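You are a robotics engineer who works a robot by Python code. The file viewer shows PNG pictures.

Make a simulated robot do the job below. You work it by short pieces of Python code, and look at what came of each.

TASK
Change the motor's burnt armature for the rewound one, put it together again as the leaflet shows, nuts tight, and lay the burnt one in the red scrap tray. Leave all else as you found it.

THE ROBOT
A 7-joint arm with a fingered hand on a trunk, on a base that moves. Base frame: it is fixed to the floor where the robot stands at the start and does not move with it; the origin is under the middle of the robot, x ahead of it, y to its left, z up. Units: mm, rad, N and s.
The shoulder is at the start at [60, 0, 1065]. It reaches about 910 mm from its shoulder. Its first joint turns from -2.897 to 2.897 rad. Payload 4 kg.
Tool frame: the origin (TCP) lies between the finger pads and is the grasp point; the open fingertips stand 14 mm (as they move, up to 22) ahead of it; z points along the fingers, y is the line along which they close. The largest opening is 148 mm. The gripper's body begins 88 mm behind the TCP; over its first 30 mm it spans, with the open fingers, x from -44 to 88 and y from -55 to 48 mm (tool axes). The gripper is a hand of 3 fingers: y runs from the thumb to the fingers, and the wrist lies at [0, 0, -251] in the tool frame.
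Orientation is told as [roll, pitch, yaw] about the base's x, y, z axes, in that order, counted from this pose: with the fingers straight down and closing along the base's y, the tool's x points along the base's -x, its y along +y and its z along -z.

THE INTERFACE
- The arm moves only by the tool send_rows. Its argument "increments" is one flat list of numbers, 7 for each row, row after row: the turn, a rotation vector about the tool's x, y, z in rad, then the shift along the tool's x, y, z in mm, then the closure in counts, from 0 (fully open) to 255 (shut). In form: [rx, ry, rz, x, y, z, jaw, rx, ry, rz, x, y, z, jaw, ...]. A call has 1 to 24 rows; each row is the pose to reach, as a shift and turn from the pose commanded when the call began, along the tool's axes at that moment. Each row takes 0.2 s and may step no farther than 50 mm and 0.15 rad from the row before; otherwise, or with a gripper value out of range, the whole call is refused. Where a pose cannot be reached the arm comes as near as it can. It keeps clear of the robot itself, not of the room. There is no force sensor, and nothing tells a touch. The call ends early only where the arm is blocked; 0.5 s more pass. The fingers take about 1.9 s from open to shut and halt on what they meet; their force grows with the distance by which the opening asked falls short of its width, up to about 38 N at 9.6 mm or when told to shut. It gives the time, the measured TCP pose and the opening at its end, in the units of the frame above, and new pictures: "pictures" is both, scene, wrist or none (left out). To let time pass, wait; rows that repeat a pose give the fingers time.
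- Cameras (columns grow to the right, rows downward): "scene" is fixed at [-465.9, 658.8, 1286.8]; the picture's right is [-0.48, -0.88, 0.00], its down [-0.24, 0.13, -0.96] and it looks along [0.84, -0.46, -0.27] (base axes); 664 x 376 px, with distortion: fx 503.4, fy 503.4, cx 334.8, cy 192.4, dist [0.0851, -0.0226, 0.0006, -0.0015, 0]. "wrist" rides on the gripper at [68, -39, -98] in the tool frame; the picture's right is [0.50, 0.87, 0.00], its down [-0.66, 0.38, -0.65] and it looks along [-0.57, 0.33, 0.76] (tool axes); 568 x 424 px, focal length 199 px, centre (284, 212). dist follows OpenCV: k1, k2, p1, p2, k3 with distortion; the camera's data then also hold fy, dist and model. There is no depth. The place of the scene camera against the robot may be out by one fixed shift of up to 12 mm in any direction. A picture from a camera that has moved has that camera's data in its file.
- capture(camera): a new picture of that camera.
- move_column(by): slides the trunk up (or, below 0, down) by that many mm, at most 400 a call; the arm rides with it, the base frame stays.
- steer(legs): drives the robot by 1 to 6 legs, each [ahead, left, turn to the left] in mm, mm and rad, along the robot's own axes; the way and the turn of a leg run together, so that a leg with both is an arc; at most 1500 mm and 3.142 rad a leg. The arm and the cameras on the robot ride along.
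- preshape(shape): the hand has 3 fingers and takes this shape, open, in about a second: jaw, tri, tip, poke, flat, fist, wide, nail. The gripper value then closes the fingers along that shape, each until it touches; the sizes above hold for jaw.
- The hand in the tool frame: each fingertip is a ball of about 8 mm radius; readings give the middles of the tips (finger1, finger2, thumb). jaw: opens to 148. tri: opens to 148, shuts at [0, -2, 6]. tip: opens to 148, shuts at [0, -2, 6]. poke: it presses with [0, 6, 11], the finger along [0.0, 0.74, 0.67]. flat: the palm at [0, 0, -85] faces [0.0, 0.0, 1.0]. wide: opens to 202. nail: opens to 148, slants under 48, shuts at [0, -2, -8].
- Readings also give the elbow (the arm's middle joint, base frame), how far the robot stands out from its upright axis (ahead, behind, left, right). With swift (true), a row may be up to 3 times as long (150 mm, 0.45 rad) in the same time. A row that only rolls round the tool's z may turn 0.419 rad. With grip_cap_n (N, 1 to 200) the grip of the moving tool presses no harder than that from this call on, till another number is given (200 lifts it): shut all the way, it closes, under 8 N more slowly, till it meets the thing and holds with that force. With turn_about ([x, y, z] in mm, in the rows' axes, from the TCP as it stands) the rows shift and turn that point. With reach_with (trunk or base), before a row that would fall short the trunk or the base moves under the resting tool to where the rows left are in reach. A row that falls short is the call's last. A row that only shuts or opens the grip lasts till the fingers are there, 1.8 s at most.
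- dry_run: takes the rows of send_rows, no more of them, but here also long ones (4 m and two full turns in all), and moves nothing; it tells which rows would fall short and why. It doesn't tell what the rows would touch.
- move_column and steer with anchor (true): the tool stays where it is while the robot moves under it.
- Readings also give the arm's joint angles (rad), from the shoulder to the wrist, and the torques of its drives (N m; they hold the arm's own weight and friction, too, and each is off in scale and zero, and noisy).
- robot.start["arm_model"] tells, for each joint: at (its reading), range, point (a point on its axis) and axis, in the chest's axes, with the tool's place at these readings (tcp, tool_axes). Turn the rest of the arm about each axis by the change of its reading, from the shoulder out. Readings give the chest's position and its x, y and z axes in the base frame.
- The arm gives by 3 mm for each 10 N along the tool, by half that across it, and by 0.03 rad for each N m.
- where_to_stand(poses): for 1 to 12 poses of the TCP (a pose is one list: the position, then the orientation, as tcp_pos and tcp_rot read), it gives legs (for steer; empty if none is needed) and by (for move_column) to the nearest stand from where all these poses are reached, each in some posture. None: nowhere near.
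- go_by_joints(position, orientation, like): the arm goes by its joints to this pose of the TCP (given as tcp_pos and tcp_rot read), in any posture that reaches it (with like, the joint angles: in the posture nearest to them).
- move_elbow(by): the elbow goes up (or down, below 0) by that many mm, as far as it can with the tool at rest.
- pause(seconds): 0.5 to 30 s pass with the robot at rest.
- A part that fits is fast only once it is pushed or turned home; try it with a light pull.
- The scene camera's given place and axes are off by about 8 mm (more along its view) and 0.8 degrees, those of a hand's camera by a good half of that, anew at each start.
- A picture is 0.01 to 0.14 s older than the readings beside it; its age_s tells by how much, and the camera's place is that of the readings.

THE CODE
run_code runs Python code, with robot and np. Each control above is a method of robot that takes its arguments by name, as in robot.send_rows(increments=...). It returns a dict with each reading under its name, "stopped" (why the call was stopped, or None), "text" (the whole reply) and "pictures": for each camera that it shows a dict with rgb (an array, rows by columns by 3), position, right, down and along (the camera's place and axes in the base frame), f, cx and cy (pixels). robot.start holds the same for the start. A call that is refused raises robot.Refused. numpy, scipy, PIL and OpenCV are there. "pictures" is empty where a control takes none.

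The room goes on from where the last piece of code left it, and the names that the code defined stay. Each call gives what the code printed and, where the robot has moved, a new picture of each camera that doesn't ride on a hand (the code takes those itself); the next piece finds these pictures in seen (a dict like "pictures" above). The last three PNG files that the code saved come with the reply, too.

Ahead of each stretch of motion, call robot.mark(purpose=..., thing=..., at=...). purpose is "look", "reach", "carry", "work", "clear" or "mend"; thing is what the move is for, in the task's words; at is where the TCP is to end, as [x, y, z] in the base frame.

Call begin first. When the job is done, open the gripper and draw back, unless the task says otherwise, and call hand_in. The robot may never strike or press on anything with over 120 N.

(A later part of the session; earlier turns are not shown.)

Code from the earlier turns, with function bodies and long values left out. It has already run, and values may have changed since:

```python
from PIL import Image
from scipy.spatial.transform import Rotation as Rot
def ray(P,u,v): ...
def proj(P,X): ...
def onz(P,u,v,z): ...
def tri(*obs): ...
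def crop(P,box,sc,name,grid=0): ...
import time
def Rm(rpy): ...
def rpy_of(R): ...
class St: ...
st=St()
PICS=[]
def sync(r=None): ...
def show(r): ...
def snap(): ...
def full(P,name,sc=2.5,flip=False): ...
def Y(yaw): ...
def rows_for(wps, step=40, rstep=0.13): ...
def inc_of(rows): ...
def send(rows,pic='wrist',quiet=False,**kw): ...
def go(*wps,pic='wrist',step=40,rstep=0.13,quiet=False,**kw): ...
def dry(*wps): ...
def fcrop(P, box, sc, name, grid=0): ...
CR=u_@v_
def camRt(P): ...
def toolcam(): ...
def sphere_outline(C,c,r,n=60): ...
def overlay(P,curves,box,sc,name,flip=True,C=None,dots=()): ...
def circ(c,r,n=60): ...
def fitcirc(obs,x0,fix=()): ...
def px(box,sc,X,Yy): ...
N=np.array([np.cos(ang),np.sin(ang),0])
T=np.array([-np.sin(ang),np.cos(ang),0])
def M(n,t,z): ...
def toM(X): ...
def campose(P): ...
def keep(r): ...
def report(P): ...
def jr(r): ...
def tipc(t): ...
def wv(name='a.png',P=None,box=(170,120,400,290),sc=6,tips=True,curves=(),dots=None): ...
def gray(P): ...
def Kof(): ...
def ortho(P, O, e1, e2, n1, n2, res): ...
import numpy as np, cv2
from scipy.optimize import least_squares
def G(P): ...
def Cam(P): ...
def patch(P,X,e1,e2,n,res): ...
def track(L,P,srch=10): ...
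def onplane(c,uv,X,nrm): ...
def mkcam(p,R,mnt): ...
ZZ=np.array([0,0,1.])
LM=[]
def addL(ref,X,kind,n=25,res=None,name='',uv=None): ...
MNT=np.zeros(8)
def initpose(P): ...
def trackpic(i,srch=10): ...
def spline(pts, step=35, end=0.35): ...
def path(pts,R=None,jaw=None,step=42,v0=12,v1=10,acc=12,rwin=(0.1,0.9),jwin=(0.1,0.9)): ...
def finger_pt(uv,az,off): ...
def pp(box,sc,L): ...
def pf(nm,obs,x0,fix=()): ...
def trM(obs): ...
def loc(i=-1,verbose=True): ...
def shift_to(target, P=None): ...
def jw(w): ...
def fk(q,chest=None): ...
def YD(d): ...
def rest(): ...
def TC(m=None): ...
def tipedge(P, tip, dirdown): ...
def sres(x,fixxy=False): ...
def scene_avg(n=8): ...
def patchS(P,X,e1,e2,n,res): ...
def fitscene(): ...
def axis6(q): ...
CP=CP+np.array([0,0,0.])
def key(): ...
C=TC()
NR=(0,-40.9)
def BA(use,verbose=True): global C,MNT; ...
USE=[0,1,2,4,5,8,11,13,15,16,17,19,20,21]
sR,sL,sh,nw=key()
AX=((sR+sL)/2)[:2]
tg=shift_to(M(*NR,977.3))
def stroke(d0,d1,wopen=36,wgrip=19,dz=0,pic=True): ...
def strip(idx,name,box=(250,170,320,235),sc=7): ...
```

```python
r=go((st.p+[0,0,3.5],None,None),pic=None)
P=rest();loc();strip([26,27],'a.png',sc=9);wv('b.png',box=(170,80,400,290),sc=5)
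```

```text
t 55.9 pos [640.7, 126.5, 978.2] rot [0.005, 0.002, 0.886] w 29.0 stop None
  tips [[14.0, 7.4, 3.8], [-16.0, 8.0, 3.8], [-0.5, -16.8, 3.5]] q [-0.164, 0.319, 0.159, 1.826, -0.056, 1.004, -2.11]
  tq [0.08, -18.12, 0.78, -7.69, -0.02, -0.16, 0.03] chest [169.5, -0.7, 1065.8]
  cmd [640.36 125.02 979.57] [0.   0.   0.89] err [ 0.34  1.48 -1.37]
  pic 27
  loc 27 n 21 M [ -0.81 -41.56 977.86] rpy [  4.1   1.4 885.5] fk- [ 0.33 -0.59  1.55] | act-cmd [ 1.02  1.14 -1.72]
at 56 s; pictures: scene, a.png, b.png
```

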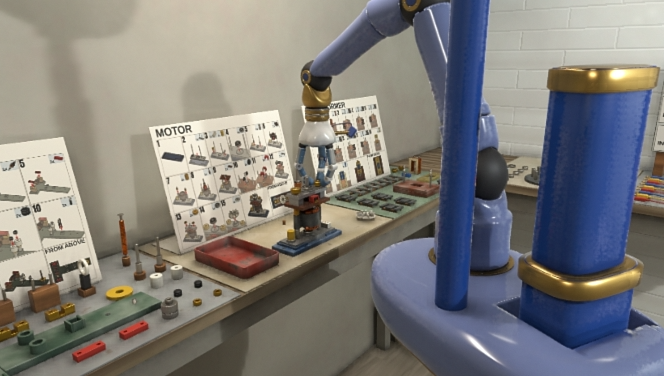

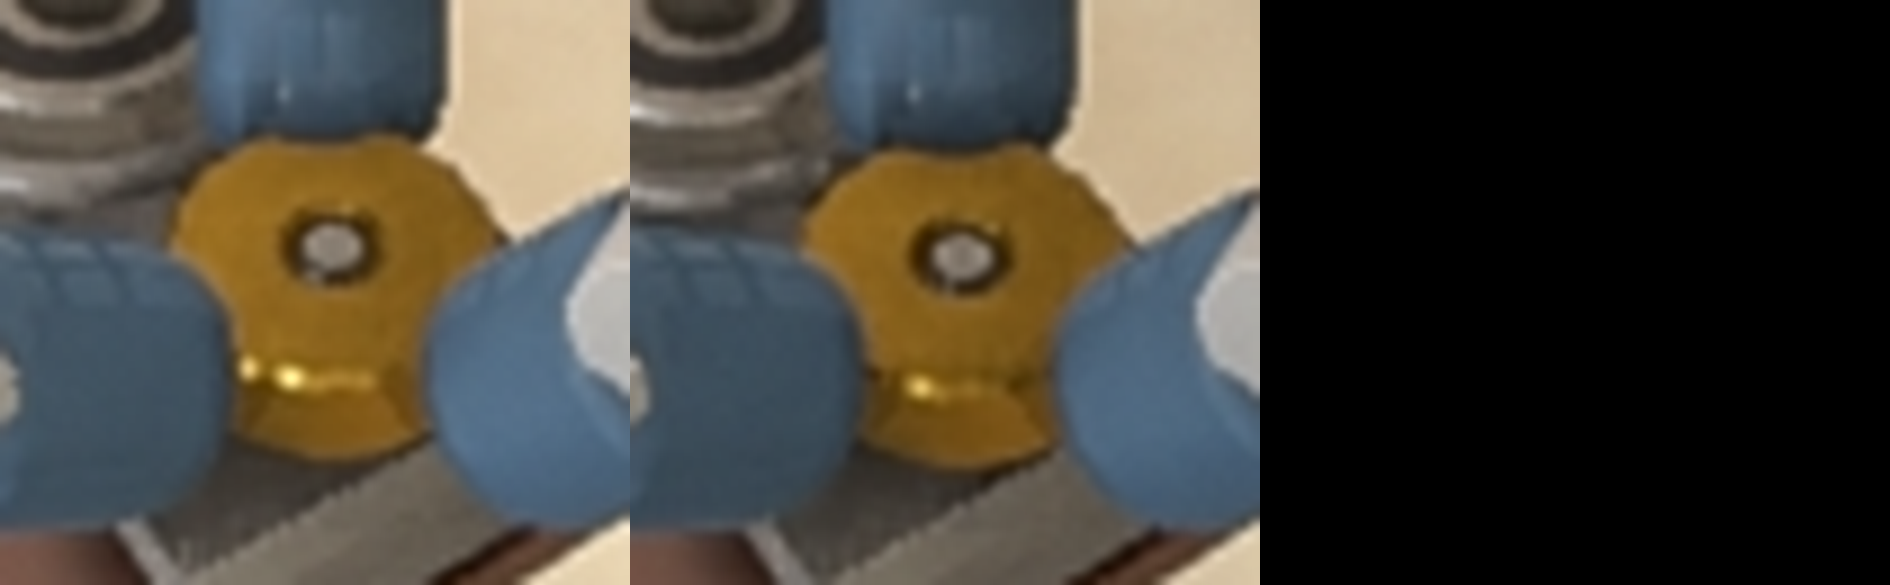

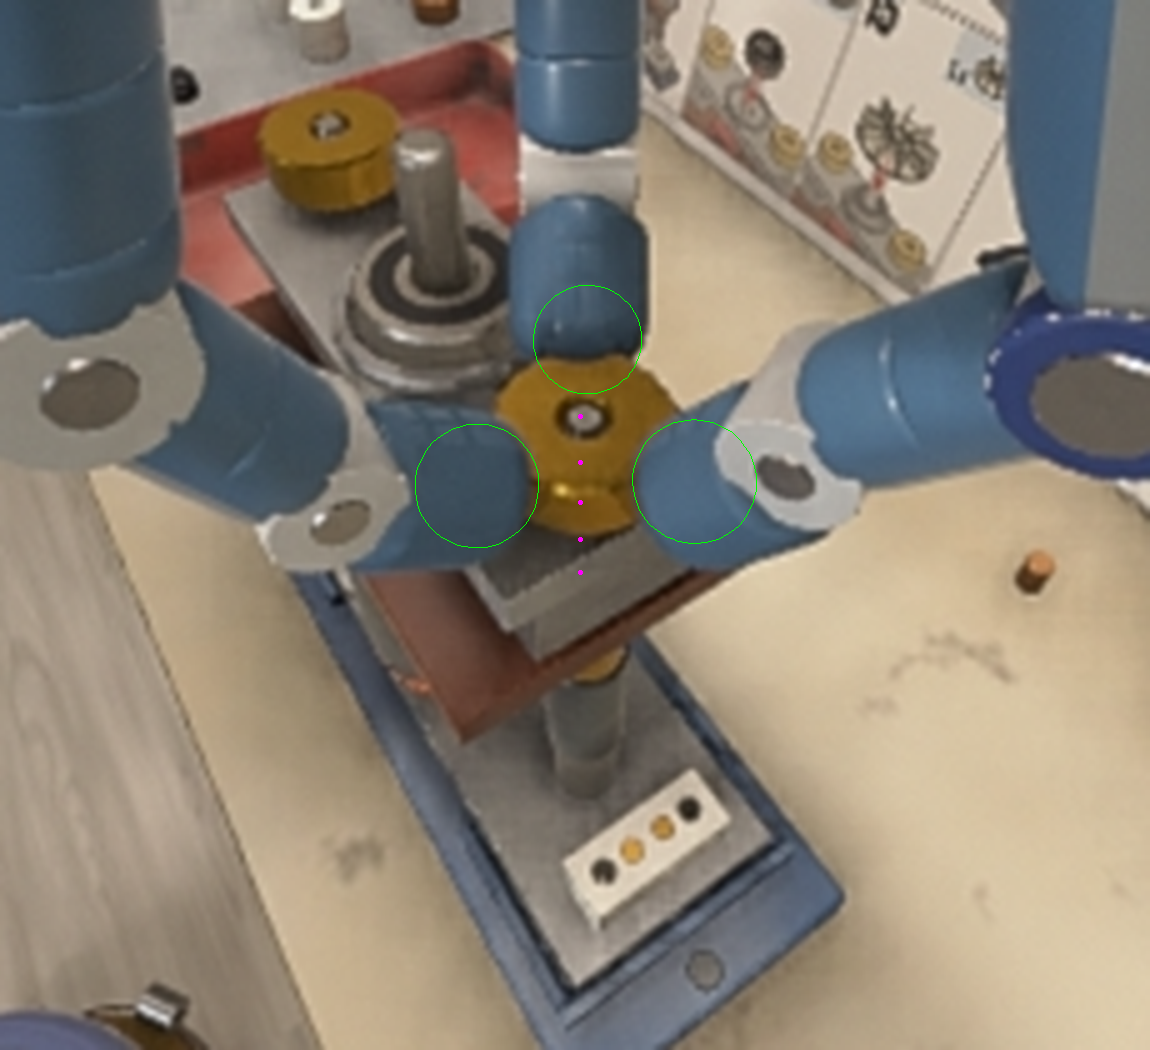

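```python
def topview(i,c,z,half=17,res=0.08):
    P=PICS[i];n=int(2*half/res);d=dict(P['cam']);d['rgb']=P['rgb']
    return ortho(d,M(c[0]+half,c[1]+half,z),-T,-N,n,n,res)
ims=[topview(i,NR,975.4) for i in (4,8,16,17,19,20,21,22,23,24,25,26)]
im=Image.fromarray(np.vstack([np.hstack(ims[k:k+4]) for k in (0,4,8)]));im.save('a.png')
```

```text
at 56 s; pictures: a.png
```

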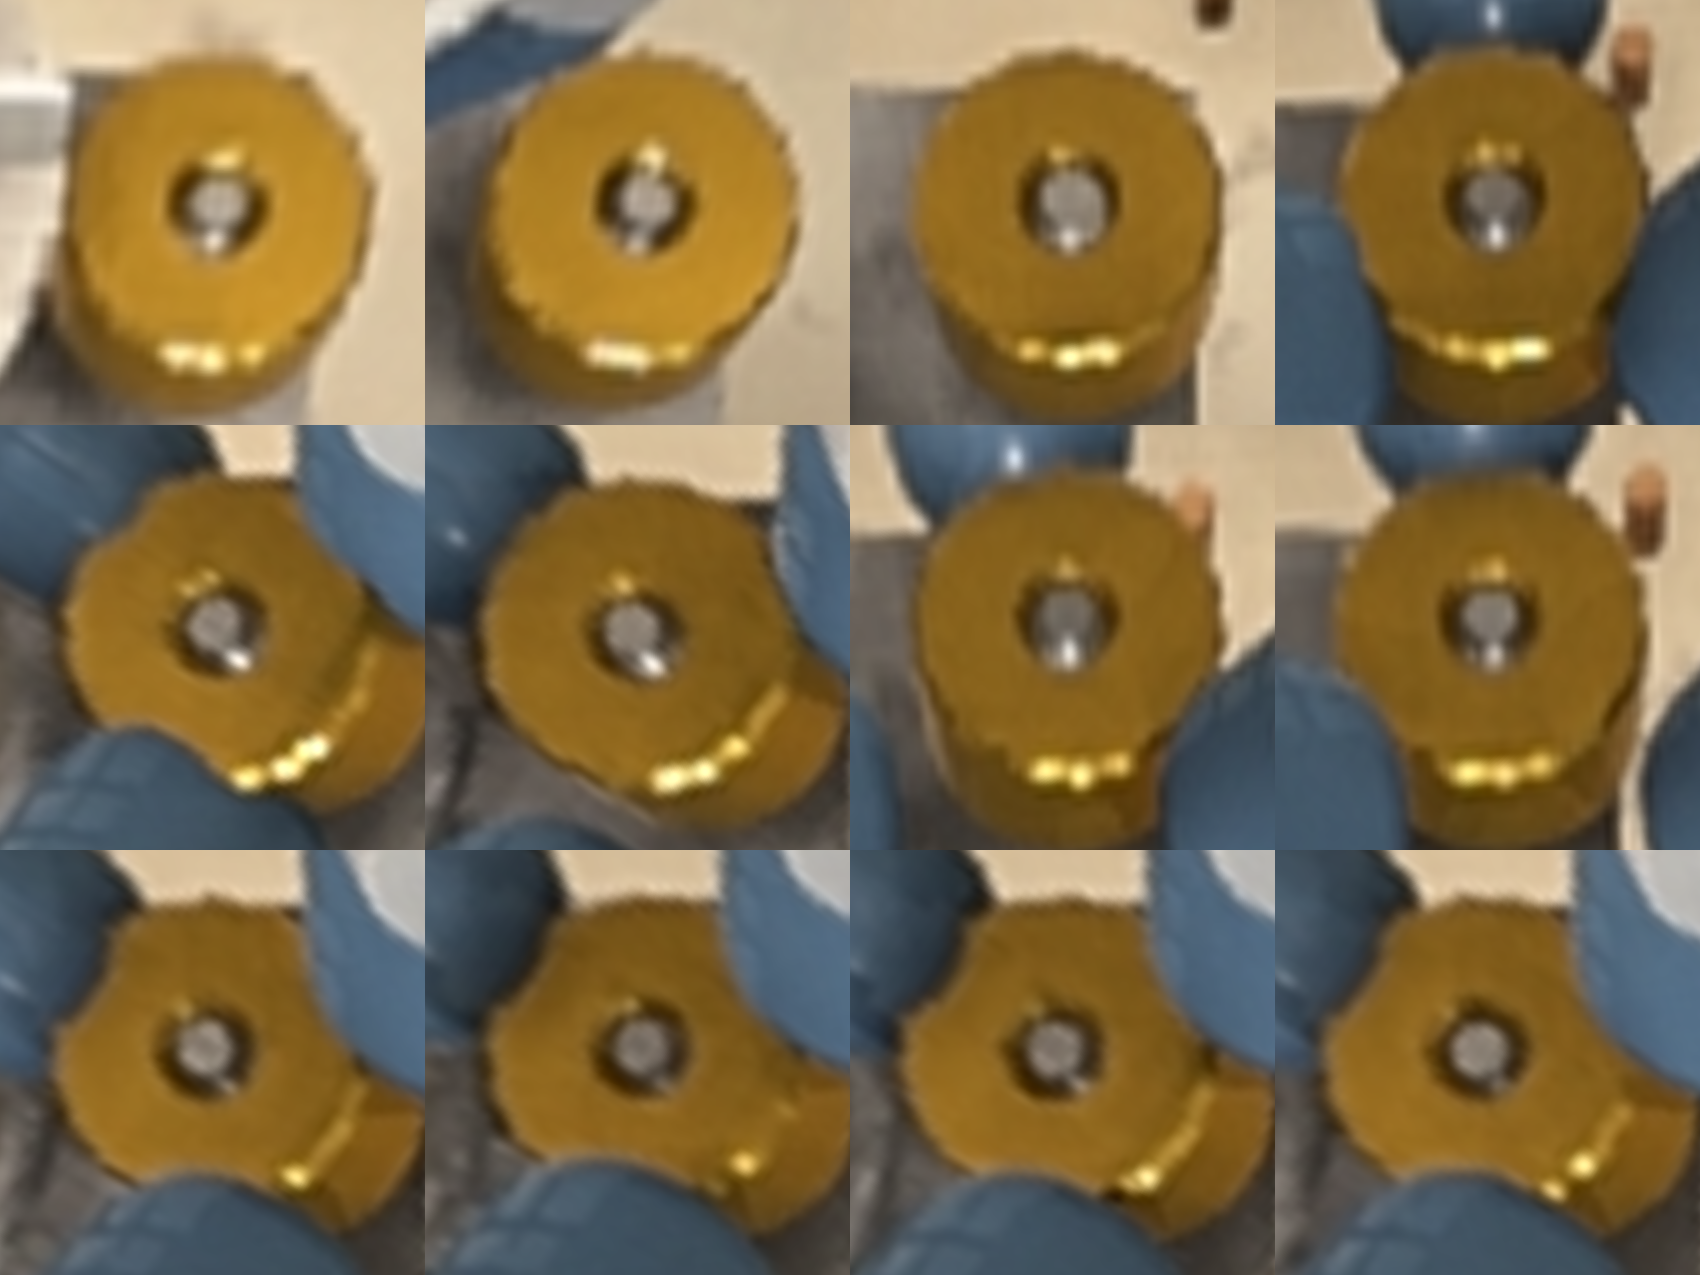

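```python
PN=st.p-[0,0,3.5]
def stroke(p,d0,d1,lift=0,wopen=36,wgrip=19,pic=True):
    dm=d0+(d1-d0)*0.93
    rows=rows_for([(None,None,jw(wopen)),(p,YD(dm),None),(None,YD(d0),None),(None,None,jw(wgrip)),(None,None,None)])
    for k in range(1,8): rows.append((p+[0,0,lift*k/7],YD(d0+(d1-d0)*k/7),jw(wgrip)))
    r=send(rows,pic=None,quiet=True);print('t',r['clock'],'w',r['grip_width'],r['fingertips'],r['joint torques'])
    if pic: P=rest();loc()
    return r
for k in range(4):
    r=stroke(PN+[0,0,0.3+0.15*k],3,57,lift=2.5)
    if r['joint torques'][1]>-14.8 and r['joint torques'][3]>-5.6: break
strip(list(range(27,len(PICS))),'a.png')
```

```text
t 60.7 w 23.6 [[15.1, 8.1, 4.0], [-16.6, 7.7, 4.9], [-0.5, -16.5, 4.7]] [-0.5, -17.52, 1.03, -6.47, 0.19, 0.31, 0.03]
  pic 28
  loc 28 n 21 M [ -0.58 -41.25 978.27] rpy [ -2.1   1.4 900.3] fk- [-0.62 -0.71  1.11] | act-cmd [ 1.25  1.46 -0.6 ]
t 65.8 w 23.6 [[14.0, 7.6, 4.4], [-15.9, 9.0, 5.2], [-0.2, -18.2, 4.8]] [-0.14, -16.36, 0.77, -6.63, 0.09, -0.26, 0.02]
  pic 29
  loc 29 n 21 M [ -0.68 -41.2  979.83] rpy [  2.4  -1.8 903.3] fk- [ 0.31 -0.51  0.34] | act-cmd [1.15 1.5  0.81]
t 71.1 w 24.0 [[15.0, 7.9, 4.1], [-14.9, 9.3, 5.1], [0.3, -17.4, 4.9]] [0.04, -17.53, 0.83, -7.55, -0.04, -0.06, 0.02]
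  pic 30
  loc 30 n 21 M [  0.42 -41.58 978.26] rpy [  1.5   2.4 903.2] fk- [-0.15 -0.02  0.89] | act-cmd [ 2.25  1.12 -0.92]
t 76.2 w 22.6 [[13.6, 7.6, 3.9], [-16.3, 9.4, 4.5], [0.3, -17.4, 4.9]] [0.31, -15.27, 0.7, -6.22, -0.06, 0.25, -0.02]
  pic 31
  loc 31 n 21 M [ -0.12 -41.78 980.17] rpy [  3.1   5.4 901.3] fk- [0.15 0.52 0.9 ] | act-cmd [1.71 0.92 0.84]
at 76 s; pictures: scene, a.png
```

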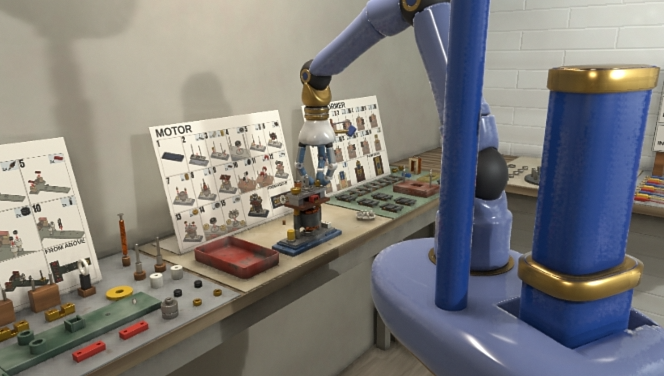

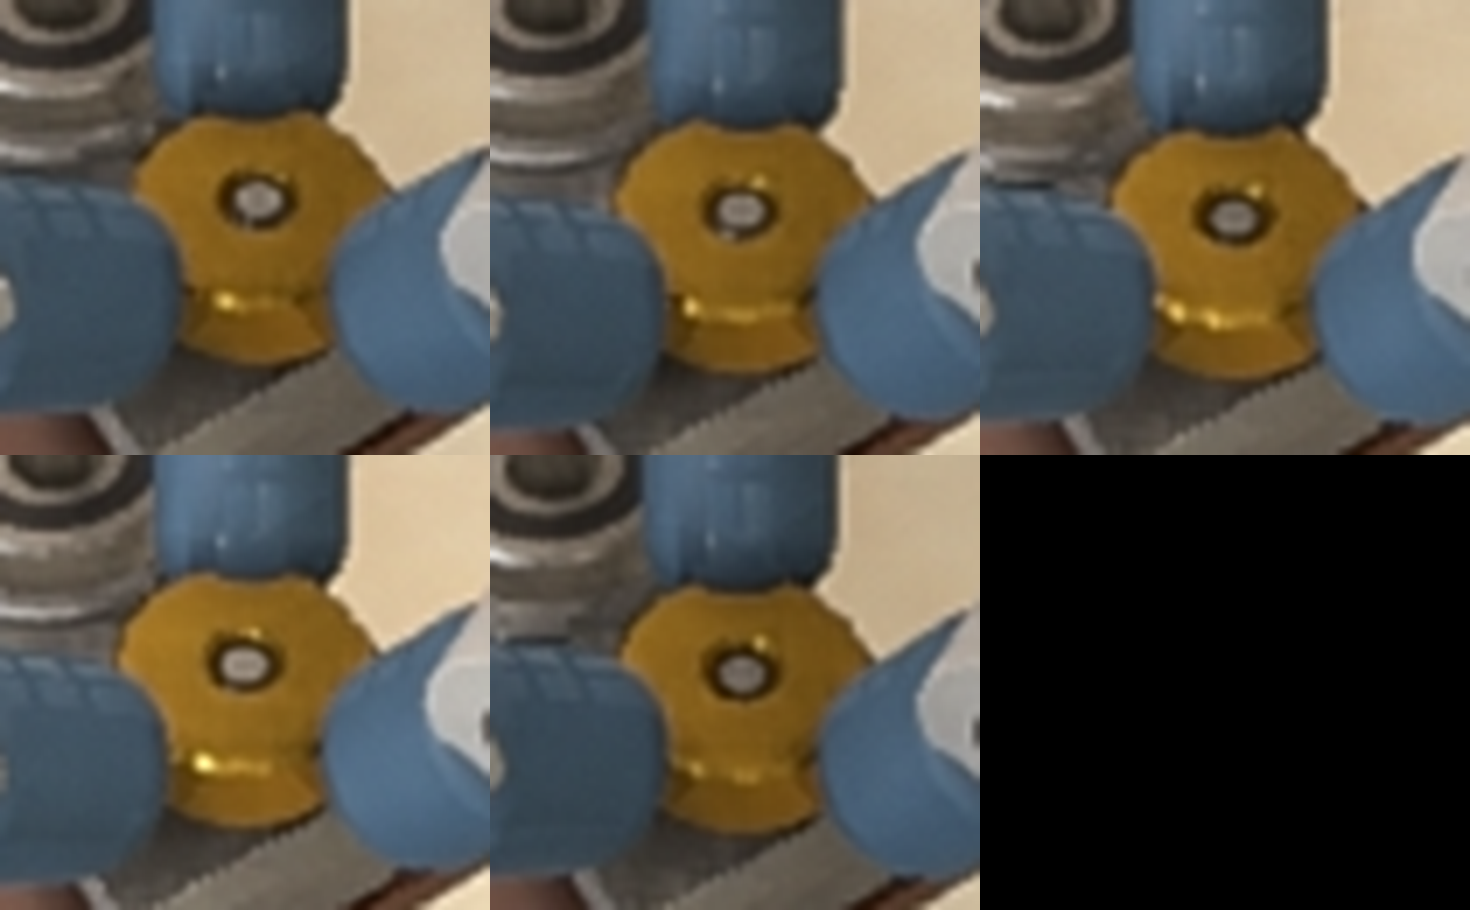

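```python
def stroke(p,d0,d1,lift=0,wopen=36,wgrip=19,pic=True):
    dm=d0+(d1-d0)*0.9
    rows=rows_for([(None,None,jw(wopen)),(p,YD(dm),None),(None,YD(d0),None),(None,None,jw(wgrip)),(None,None,None),(None,YD(d0+(d1-d0)*0.87),None),(p+[0,0,lift],YD(d1),None)])
    r=send(rows,pic=None,quiet=True);print('t',r['clock'],'w',r['grip_width'],r['fingertips'],r['joint torques'])
    if pic: P=rest();loc()
    return r
n0=len(PICS);nst=9
for k in range(6):
    r=stroke(PN+[0,0,0.9+0.12*k],3,57,lift=3);nst+=1
    if r['joint torques'][1]>-14.8 and r['joint torques'][3]>-5.6: break
print(nst);strip(list(range(n0,len(PICS))),'a.png')
```

```text
t 80.9 w 25.5 [[15.0, 7.8, 4.8], [-16.0, 8.0, 4.9], [0.0, -17.3, 4.3]] [-0.28, -16.36, 0.54, -6.38, -0.01, 0.45, 0.0]
  pic 32
  loc 32 n 20 M [ -0.64 -41.51 979.69] rpy [  1.5   4.  906.7] fk- [ 0.37 -1.13  1.09] | act-cmd [ 1.19  1.2  -0.29]
t 85.1 w 22.1 [[15.0, 7.9, 4.6], [-15.9, 8.8, 5.2], [0.7, -18.4, 5.0]] [0.51, -17.52, 0.29, -7.12, -0.24, 0.29, 0.0]
  pic 33
  loc 33 n 21 M [ -0.13 -42.54 979.32] rpy [  3.1   5.6 903.4] fk- [-0.93  0.67  0.67] | act-cmd [ 1.7   0.16 -0.78]
t 89.6 w 22.1 [[15.3, 9.1, 5.3], [-15.9, 8.8, 5.2], [-0.5, -16.6, 4.9]] [-0.09, -17.41, 0.52, -6.66, 0.11, -0.03, 0.01]
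  pic 34
  loc 34 n 20 M [  0.1  -41.75 978.58] rpy [  2.   -2.1 905.4] fk- [-0.05  0.08  0.78] | act-cmd [ 1.93  0.95 -1.63]
t 94.0 w 22.4 [[15.3, 9.1, 5.3], [-14.5, 8.3, 4.9], [-0.7, -17.2, 4.7]] [0.96, -16.77, 0.21, -6.49, -0.22, 0.55, -0.01]
  pic 35
  loc 35 n 21 M [ -0.06 -41.49 979.82] rpy [  2.   -0.7 902.6] fk- [-0.4   0.04  0.59] | act-cmd [ 1.77  1.21 -0.51]
t 98.7 w 24.4 [[14.3, 8.9, 5.2], [-14.8, 8.7, 5.5], [0.3, -17.1, 5.2]] [0.16, -16.55, 0.72, -7.14, 0.09, -0.21, 0.0]
  pic 36
  loc 36 n 21 M [ -0.21 -41.46 979.89] rpy [  1.6   0.3 904.1] fk- [-0.    0.46  1.3 ] | act-cmd [ 1.63  1.24 -0.57]
t 103.1 w 22.8 [[15.1, 8.8, 4.4], [-16.5, 8.6, 4.9], [0.6, -16.7, 4.1]] [0.22, -17.9, 0.7, -7.42, -0.07, 0.1, 0.0]
  pic 37
  loc 37 n 20 M [  0.57 -42.75 979.69] rpy [  3.4   1.7 903.5] fk- [-0.74  0.83  0.75] | act-cmd [ 2.41 -0.04 -0.89]
15
at 103 s; pictures: scene, a.png
```

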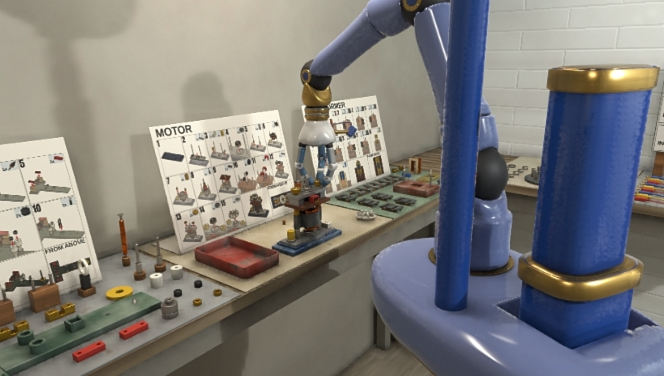

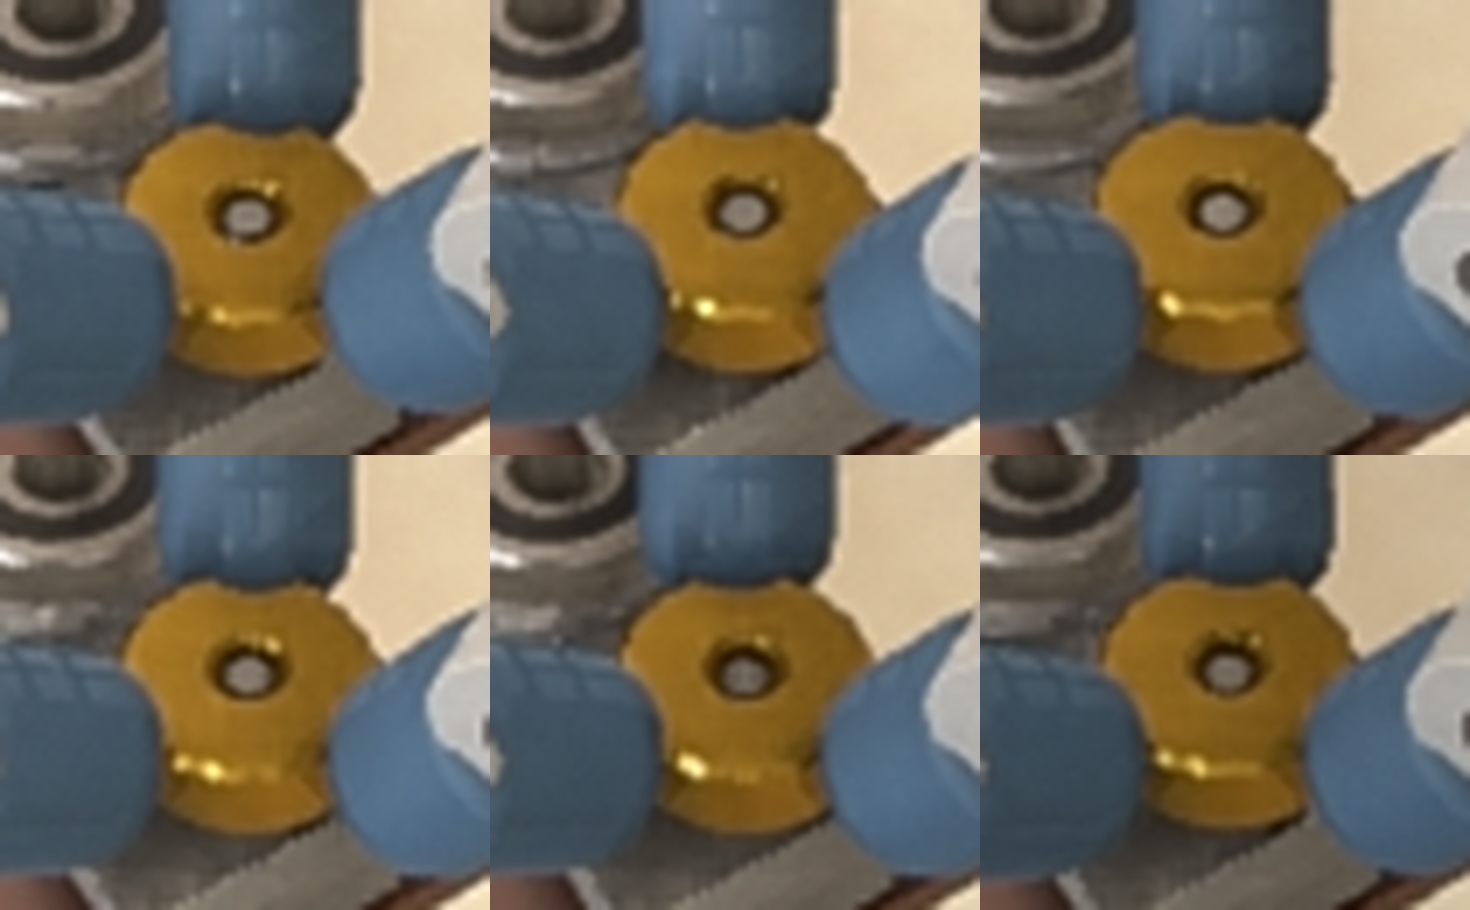

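```python
p=PN+[0,0,1.6]+0.7*T
r=go((None,None,jw(40)),(p,YD(52),None),pic=None);P=rest();loc();wv('a.png')
r=go((None,YD(1),None),pic=None);P=rest();loc();wv('b.png')
ims=[topview(i,NR,975.4,half=15,res=0.06) for i in (16,21,len(PICS)-1,20,len(PICS)-2,8)]
Image.fromarray(np.vstack([np.hstack(ims[:3]),np.hstack(ims[3:])])).save('c.png')
```

```text
t 104.8 pos [641.2, 126.6, 979.2] rot [0.0, 0.001, 0.816] w 40.2 stop None
  tips [[24.3, 13.8, 6.5], [-23.7, 14.3, 5.8], [-0.3, -27.0, 4.9]] q [-0.164, 0.314, 0.164, 1.829, -0.059, 1.002, -2.037]
  tq [0.09, -12.93, 0.28, -5.39, -0.06, 0.08, 0.04] chest [169.2, -0.9, 1065.7]
  cmd [640.07 125.66 977.67] [0.   0.   0.81] err [1.13 0.94 1.53]
  pic 38
  loc 38 n 18 M [ -0.94 -40.28 979.96] rpy [ -0.6  -0.9 819.6] fk- [ 0.45 -0.32  0.69] | act-cmd [0.89 1.72 2.29]
t 106.0 pos [641.0, 126.2, 978.8] rot [-0.001, -0.003, -0.077] w 40.2 stop None
  tips [[24.3, 13.8, 6.5], [-23.7, 14.3, 5.8], [-0.3, -27.0, 4.9]] q [-0.325, 0.311, -0.03, 1.833, 0.01, 0.998, -1.204]
  tq [0.43, -13.2, 0.33, -5.02, -0.01, 0.07, -0.03] chest [169.2, -0.8, 1065.6]
  cmd [640.07 125.66 977.67] [ 0.    0.   -0.07] err [0.93 0.54 1.13]
  pic 39
  loc 39 n 20 M [ -0.78 -41.14 979.41] rpy [  0.1  -1.4 -76.8] fk- [-0.7   0.02 -0.17] | act-cmd [1.06 0.87 1.73]
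at 106 s; pictures: scene, a.png, b.png, c.png
```

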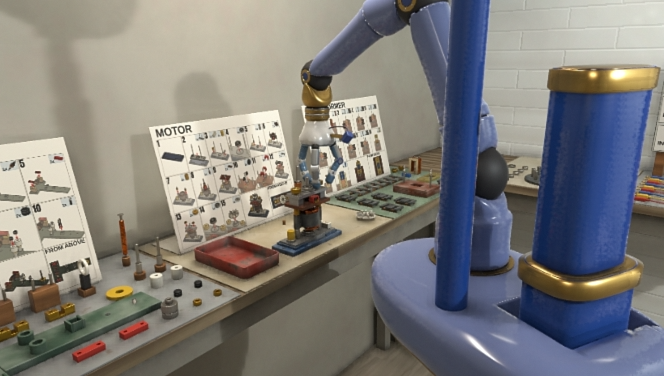

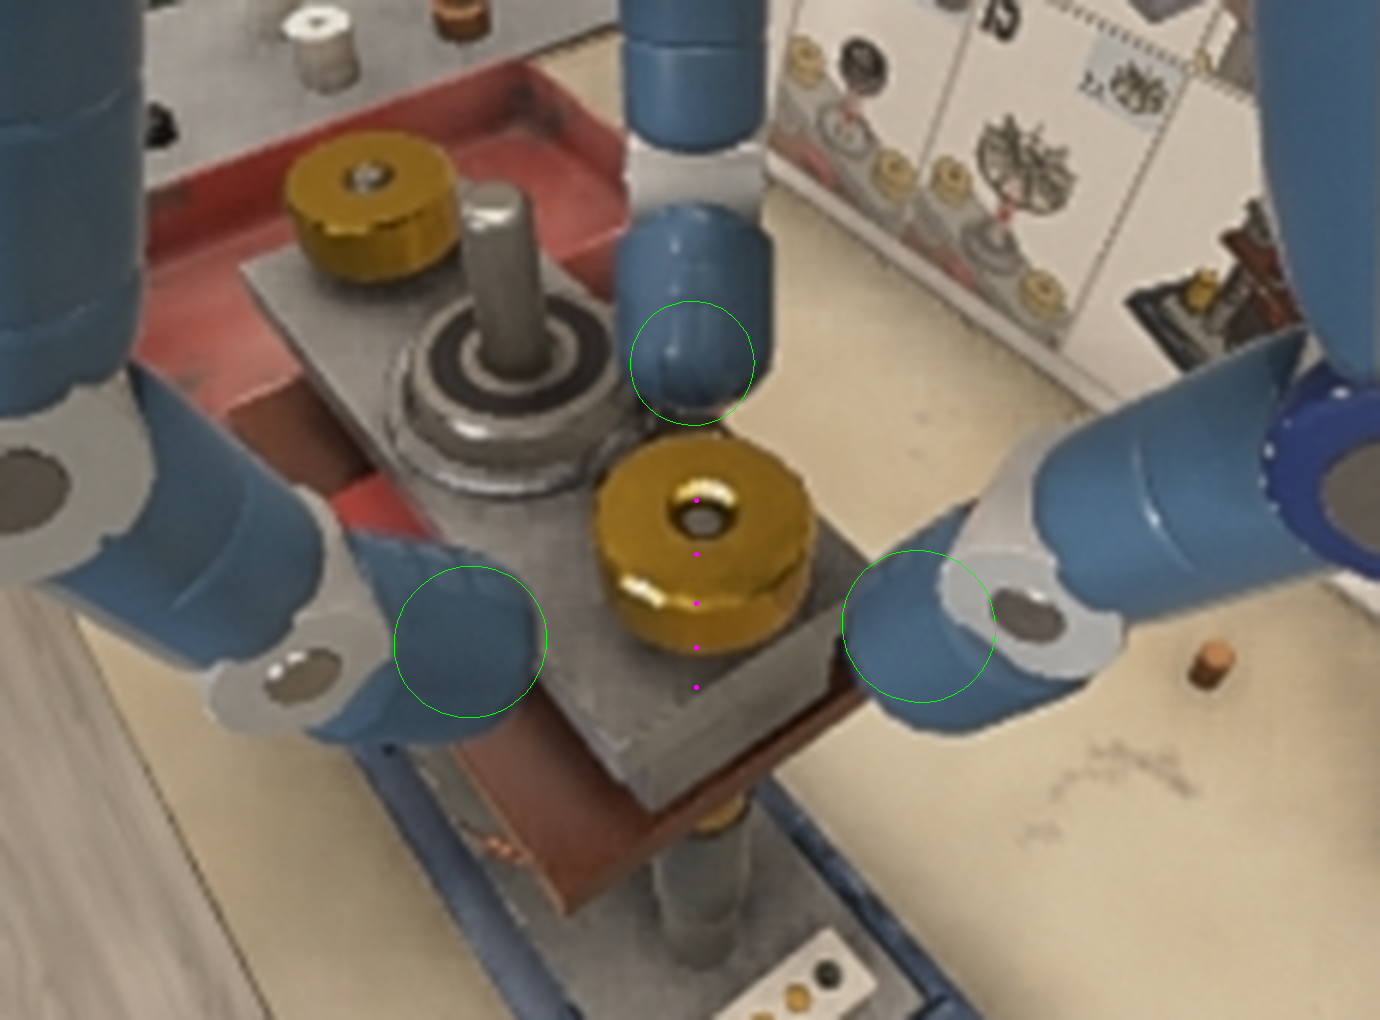

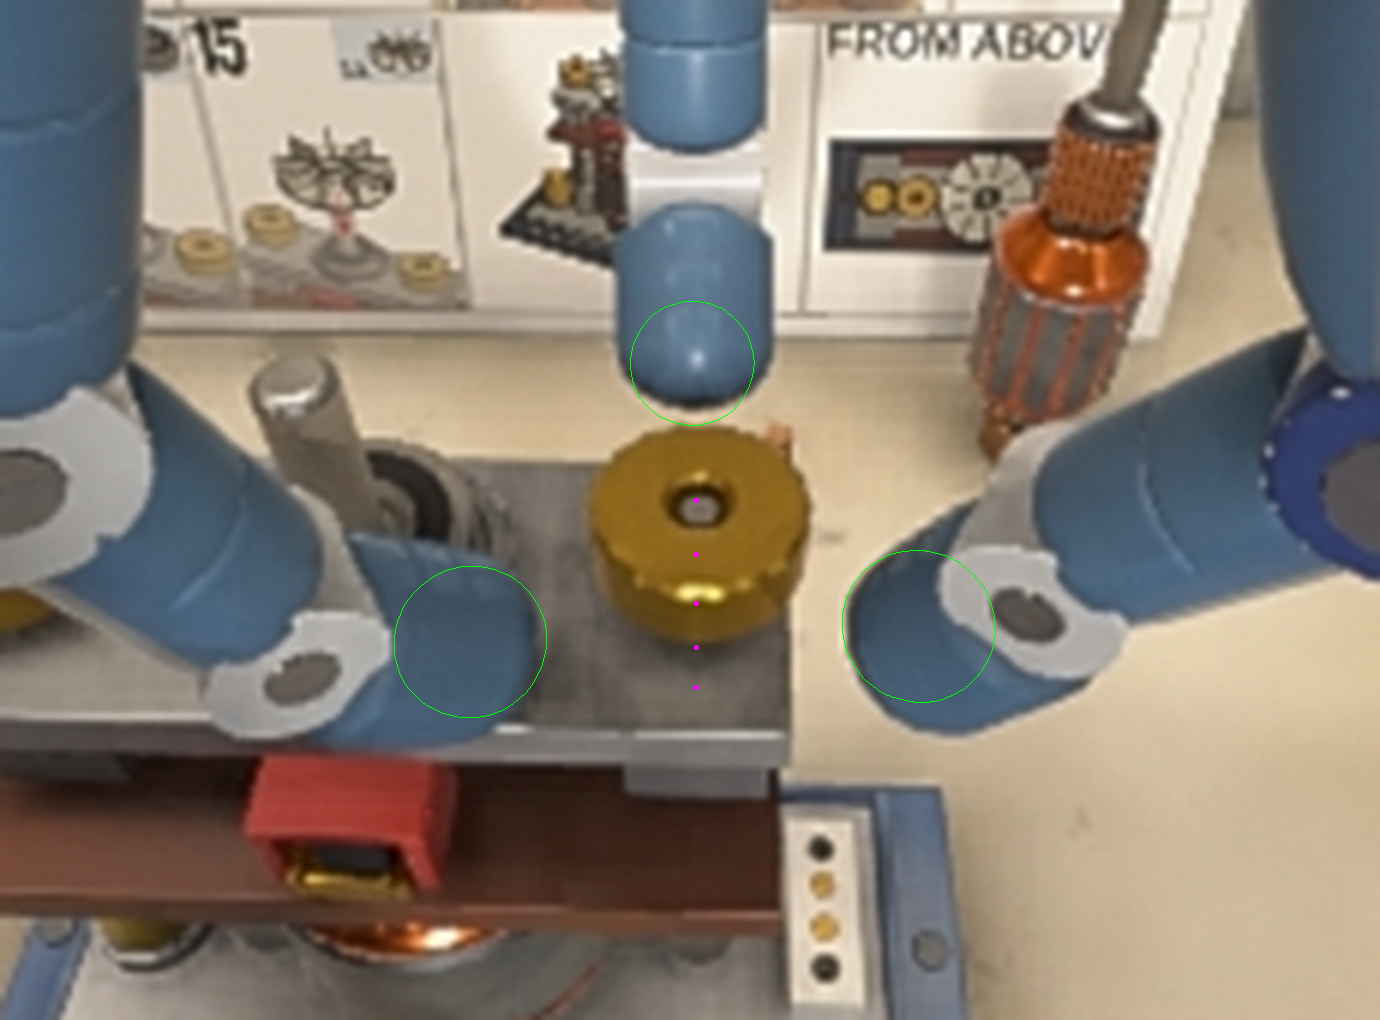

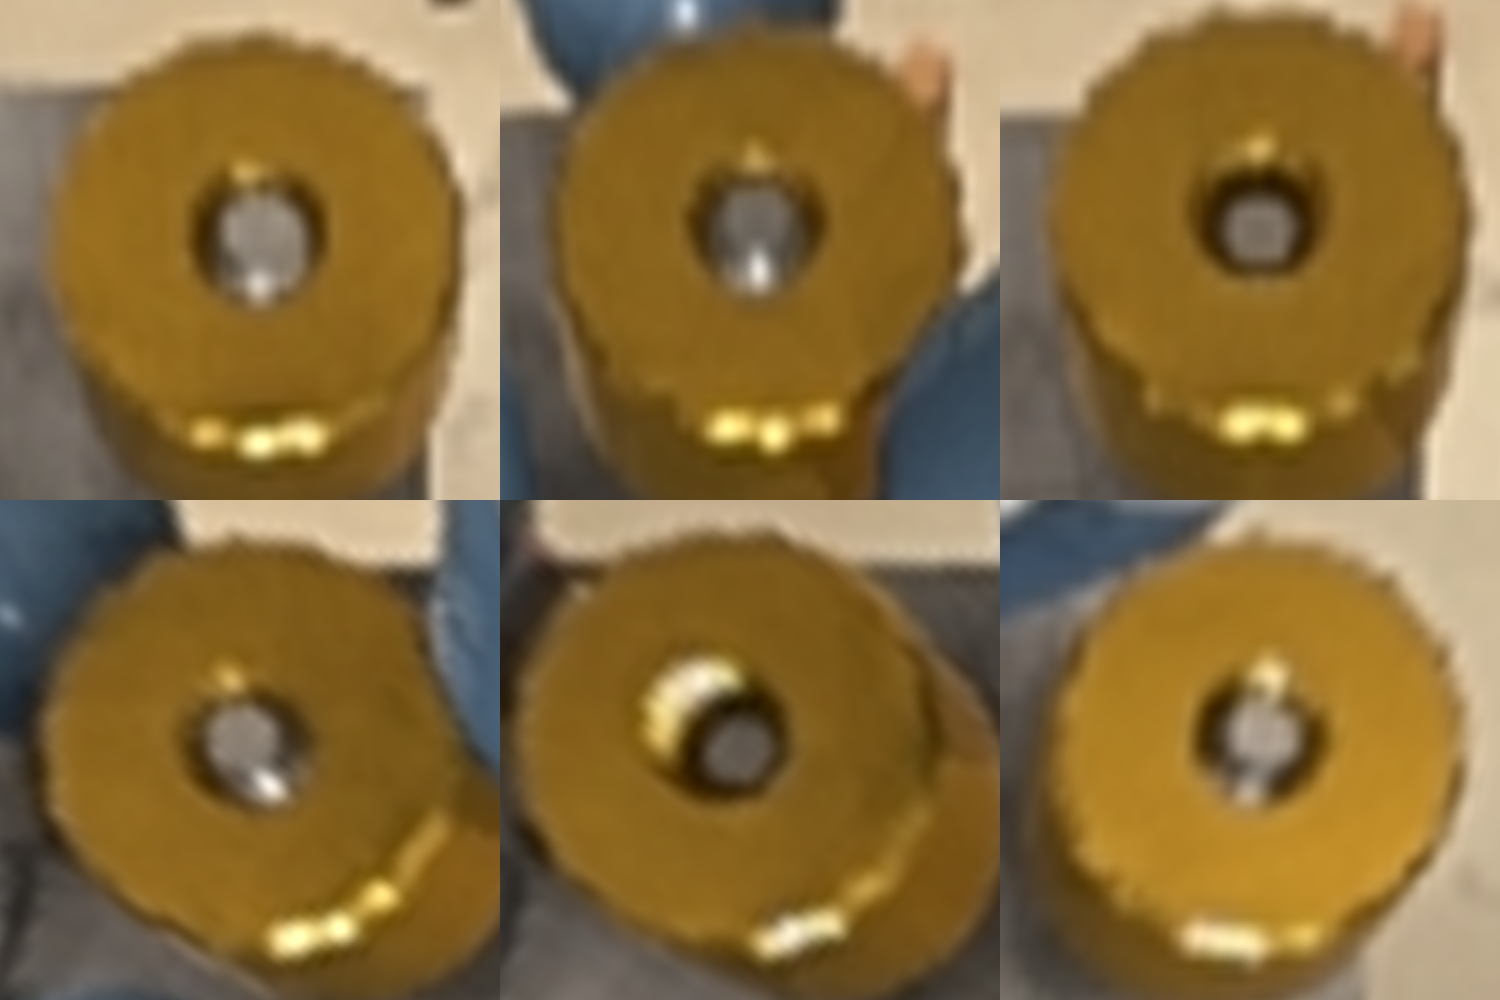

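```python
def stroke(p,d0,d1,lift=0,wopen=37,wgrip=19,pic=True,first=False):
    dm=d0+(d1-d0)*0.92
    w=[] if first else [(None,None,jw(wopen)),(p,YD(dm),None),(None,YD(d0),None)]
    rows=rows_for(w+[(None,None,jw(wgrip)),(None,None,None),(None,YD(d0+(d1-d0)*0.89),None),(p+[0,0,lift],YD(d1),None)])
    r=send(rows,pic=None,quiet=True);print('t',r['clock'],'w',r['grip_width'],r['fingertips'],r['joint torques'])
    if pic: P=rest();loc()
    return r
n0=len(PICS)
for k in range(9):
    r=stroke(p+[0,0,0.13*k],-1,61,lift=3,first=(k==0));nst+=1
    if r['joint torques'][1]>-14.8 and r['joint torques'][3]>-5.7: break
print(nst);strip(list(range(n0,len(PICS))),'a.png')
```

```text
t 108.5 w 24.8 [[14.0, 6.9, 3.9], [-16.0, 9.4, 4.9], [-0.1, -17.5, 5.2]] [-0.11, -16.95, 0.63, -7.31, 0.25, 0.06, 0.02]
  pic 40
  loc 40 n 21 M [ -1.28 -40.63 979.71] rpy [ -0.7   1.3 972.4] fk- [ 0.08 -0.63  0.87] | act-cmd [ 0.55  1.38 -0.96]
t 112.9 w 22.8 [[13.8, 8.0, 5.2], [-14.7, 8.4, 4.5], [-0.1, -17.5, 5.2]] [-0.4, -16.58, 1.47, -7.0, 0.25, 0.2, -0.01]
  pic 41
  loc 41 n 22 M [ -0.3  -40.36 979.88] rpy [  0.1   3.6 972.8] fk- [-0.29  0.12 -0.34] | act-cmd [ 1.53  1.64 -0.93]
t 117.3 w 22.1 [[14.7, 8.0, 5.0], [-16.1, 8.9, 4.5], [0.0, -16.8, 5.4]] [-0.59, -17.03, 1.07, -6.82, 0.24, 0.01, 0.02]
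  pic 42
  loc 42 n 22 M [  0.68 -42.28 979.99] rpy [  0.1   4.8 967.2] fk- [-1.5   1.51 -0.57] | act-cmd [ 2.51 -0.28 -0.95]
t 122.0 w 24.6 [[13.4, 8.4, 3.6], [-14.6, 9.1, 4.8], [-0.2, -18.1, 5.4]] [0.18, -16.23, 0.3, -6.98, -0.14, -0.03, 0.02]
  pic 43
  loc 43 n 21 M [  0.19 -40.73 980.6 ] rpy [  1.2   3.1 972.2] fk- [-0.66 -0.   -0.22] | act-cmd [ 2.02  1.28 -0.47]
t 126.4 w 23.2 [[13.6, 9.6, 5.3], [-14.6, 9.1, 4.8], [-0.2, -18.3, 5.6]] [0.15, -16.57, 0.57, -6.81, -0.03, 0.1, 0.0]
  pic 44
  loc 44 n 22 M [  0.49 -41.82 979.93] rpy [  1.3   3.6 972.2] fk- [-0.52  0.42 -0.24] | act-cmd [ 2.33  0.19 -1.26]
t 130.9 w 23.2 [[14.8, 8.2, 4.0], [-16.3, 7.8, 5.1], [-0.5, -16.9, 5.3]] [-0.1, -16.13, 0.49, -6.85, -0.02, 0.42, 0.03]
  pic 45
  loc 45 n 21 M [ -0.13 -40.53 980.2 ] rpy [ -0.6   3.6 975.6] fk- [-0.17  0.09 -0.13] | act-cmd [ 1.7   1.47 -1.13]
t 135.5 w 24.2 [[14.8, 7.3, 4.0], [-15.6, 8.9, 4.9], [0.1, -17.7, 5.5]] [-0.6, -16.72, 1.29, -7.0, 0.39, 0.11, -0.02]
  pic 46
  loc 46 n 21 M [  0.01 -40.37 980.28] rpy [ -0.2   0.6 975.5] fk- [-0.6  -0.34 -0.27] | act-cmd [ 1.84  1.63 -1.18]
t 139.9 w 23.9 [[14.4, 8.5, 4.5], [-15.6, 8.9, 4.9], [0.1, -17.7, 5.5]] [-0.22, -18.61, 0.79, -7.84, 0.12, -0.02, 0.05]
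  pic 47
  loc 47 n 22 M [ -0.3  -41.01 979.69] rpy [  2.    5.3 974.9] fk- [-0.18 -0.21 -0.11] | act-cmd [ 1.53  1.   -1.9 ]
t 144.4 w 23.2 [[14.9, 8.2, 4.9], [-16.4, 8.8, 5.7], [0.1, -17.7, 5.5]] [-0.53, -16.69, 0.91, -5.93, 0.37, 0.31, 0.03]
  pic 48
  loc 48 n 21 M [ -0.3  -40.44 980.71] rpy [ -0.1   4.  972.9] fk- [ 0.16 -0.74 -0.07] | act-cmd [ 1.53  1.56 -1.  ]
24
at 144 s; pictures: scene, a.png
```

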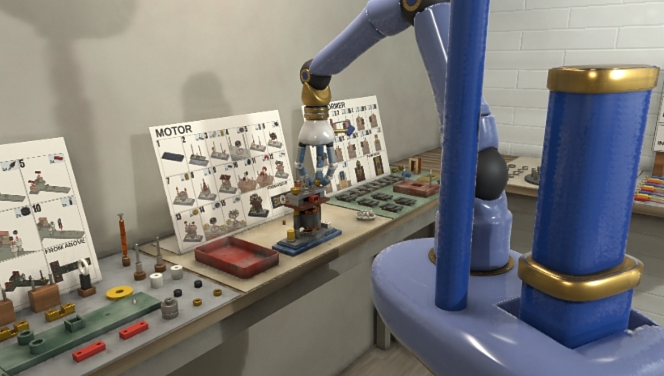

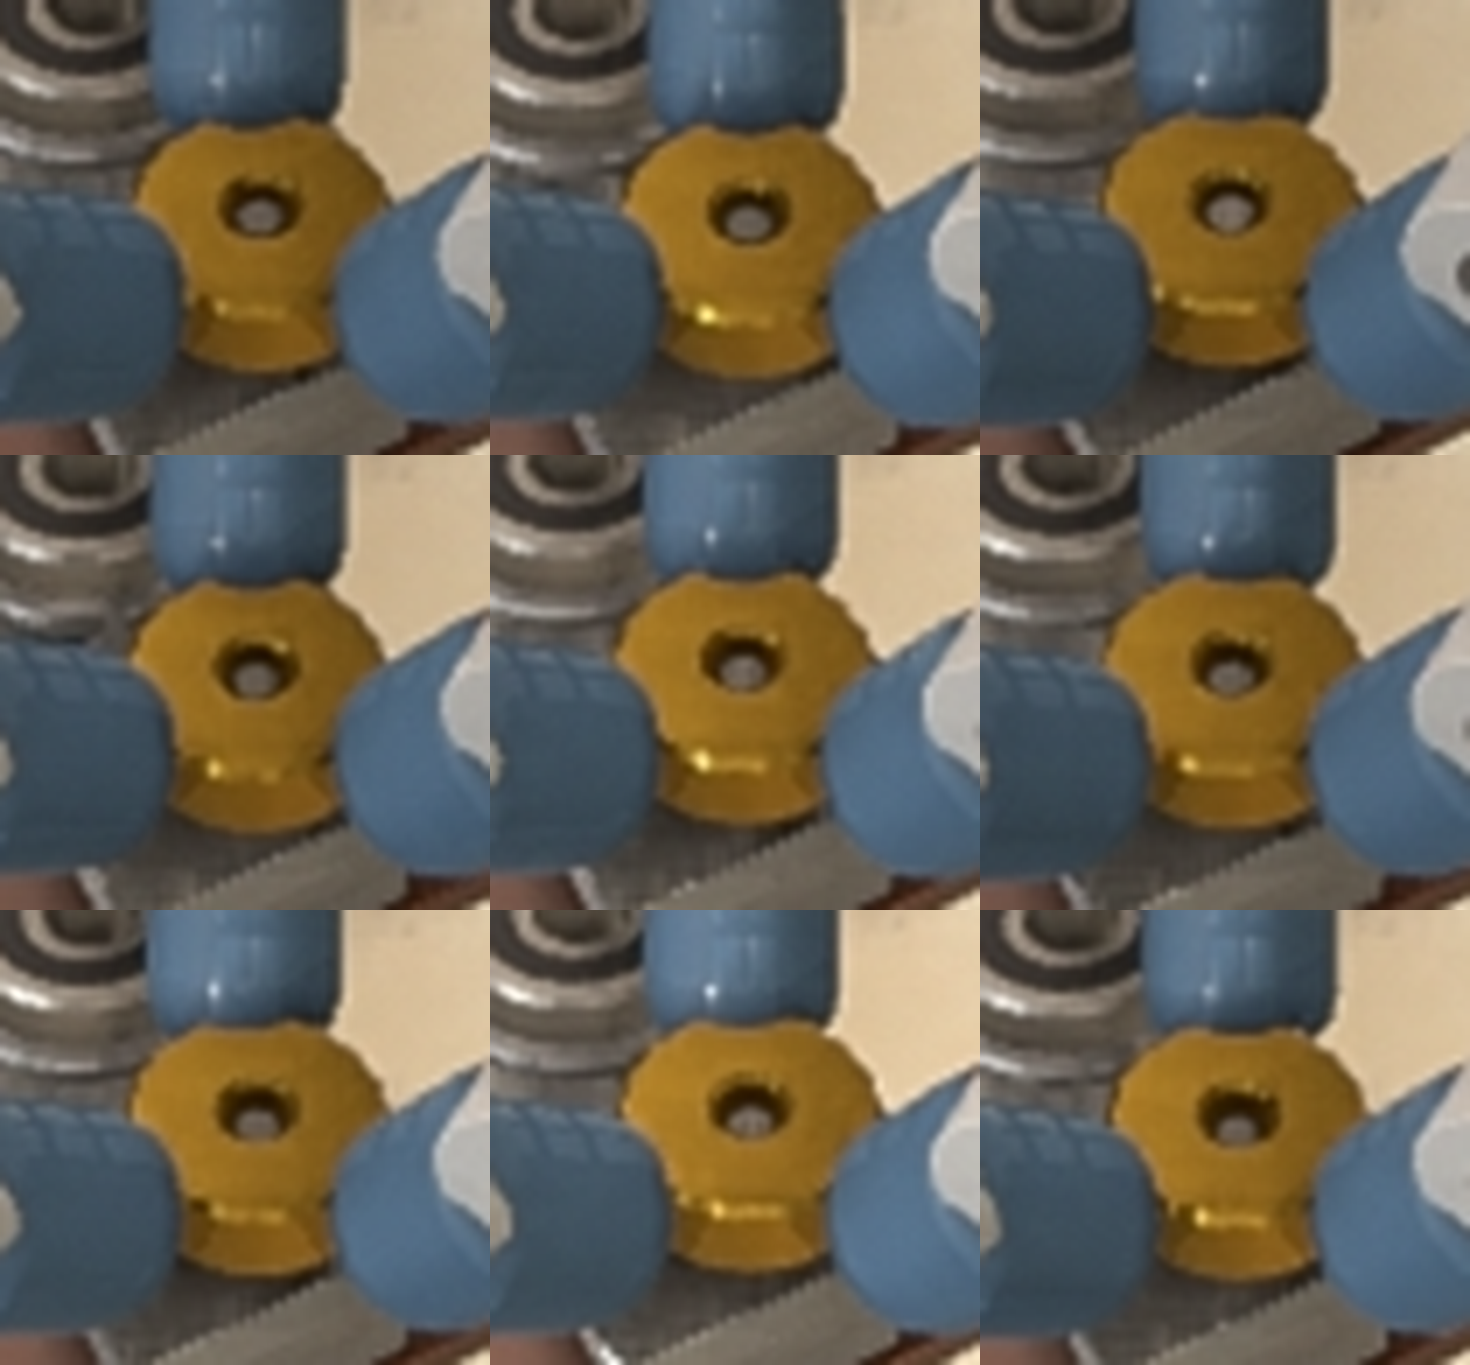

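```python
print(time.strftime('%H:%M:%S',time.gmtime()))
n0=len(PICS);pz=p+[0,0,1.3]
free=False
for k in range(15):
    r=stroke(pz+[0,0,0.14*k],-2,62,lift=3,pic=False);nst+=1
    if r['joint torques'][1]>-14.8 and r['joint torques'][3]>-5.7: free=True;break
P=rest();loc();print(nst,free);wv();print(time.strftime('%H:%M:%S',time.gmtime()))
```

```text
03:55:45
t 148.8 w 23.2 [[13.9, 7.8, 3.8], [-15.4, 9.3, 5.3], [0.2, -16.9, 4.4]] [-0.55, -17.41, 1.11, -6.35, 0.34, 0.19, 0.03]
t 153.3 w 24.0 [[13.9, 7.8, 3.8], [-15.0, 9.1, 4.0], [-0.4, -18.9, 5.5]] [0.18, -17.96, 0.78, -7.67, -0.03, 0.0, -0.01]
t 157.8 w 22.7 [[15.3, 7.8, 5.0], [-15.5, 8.4, 4.8], [0.9, -17.0, 5.4]] [-0.61, -14.47, 0.66, -4.83, 0.33, 0.31, 0.05]
  pic 49
  loc 49 n 20 M [ -0.73 -40.7  983.24] rpy [  0.2   5.4 994.9] fk- [ 0.17 -0.16  0.14] | act-cmd [1.1  1.3  0.99]
27 True
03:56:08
at 158 s; pictures: scene, a.png
```

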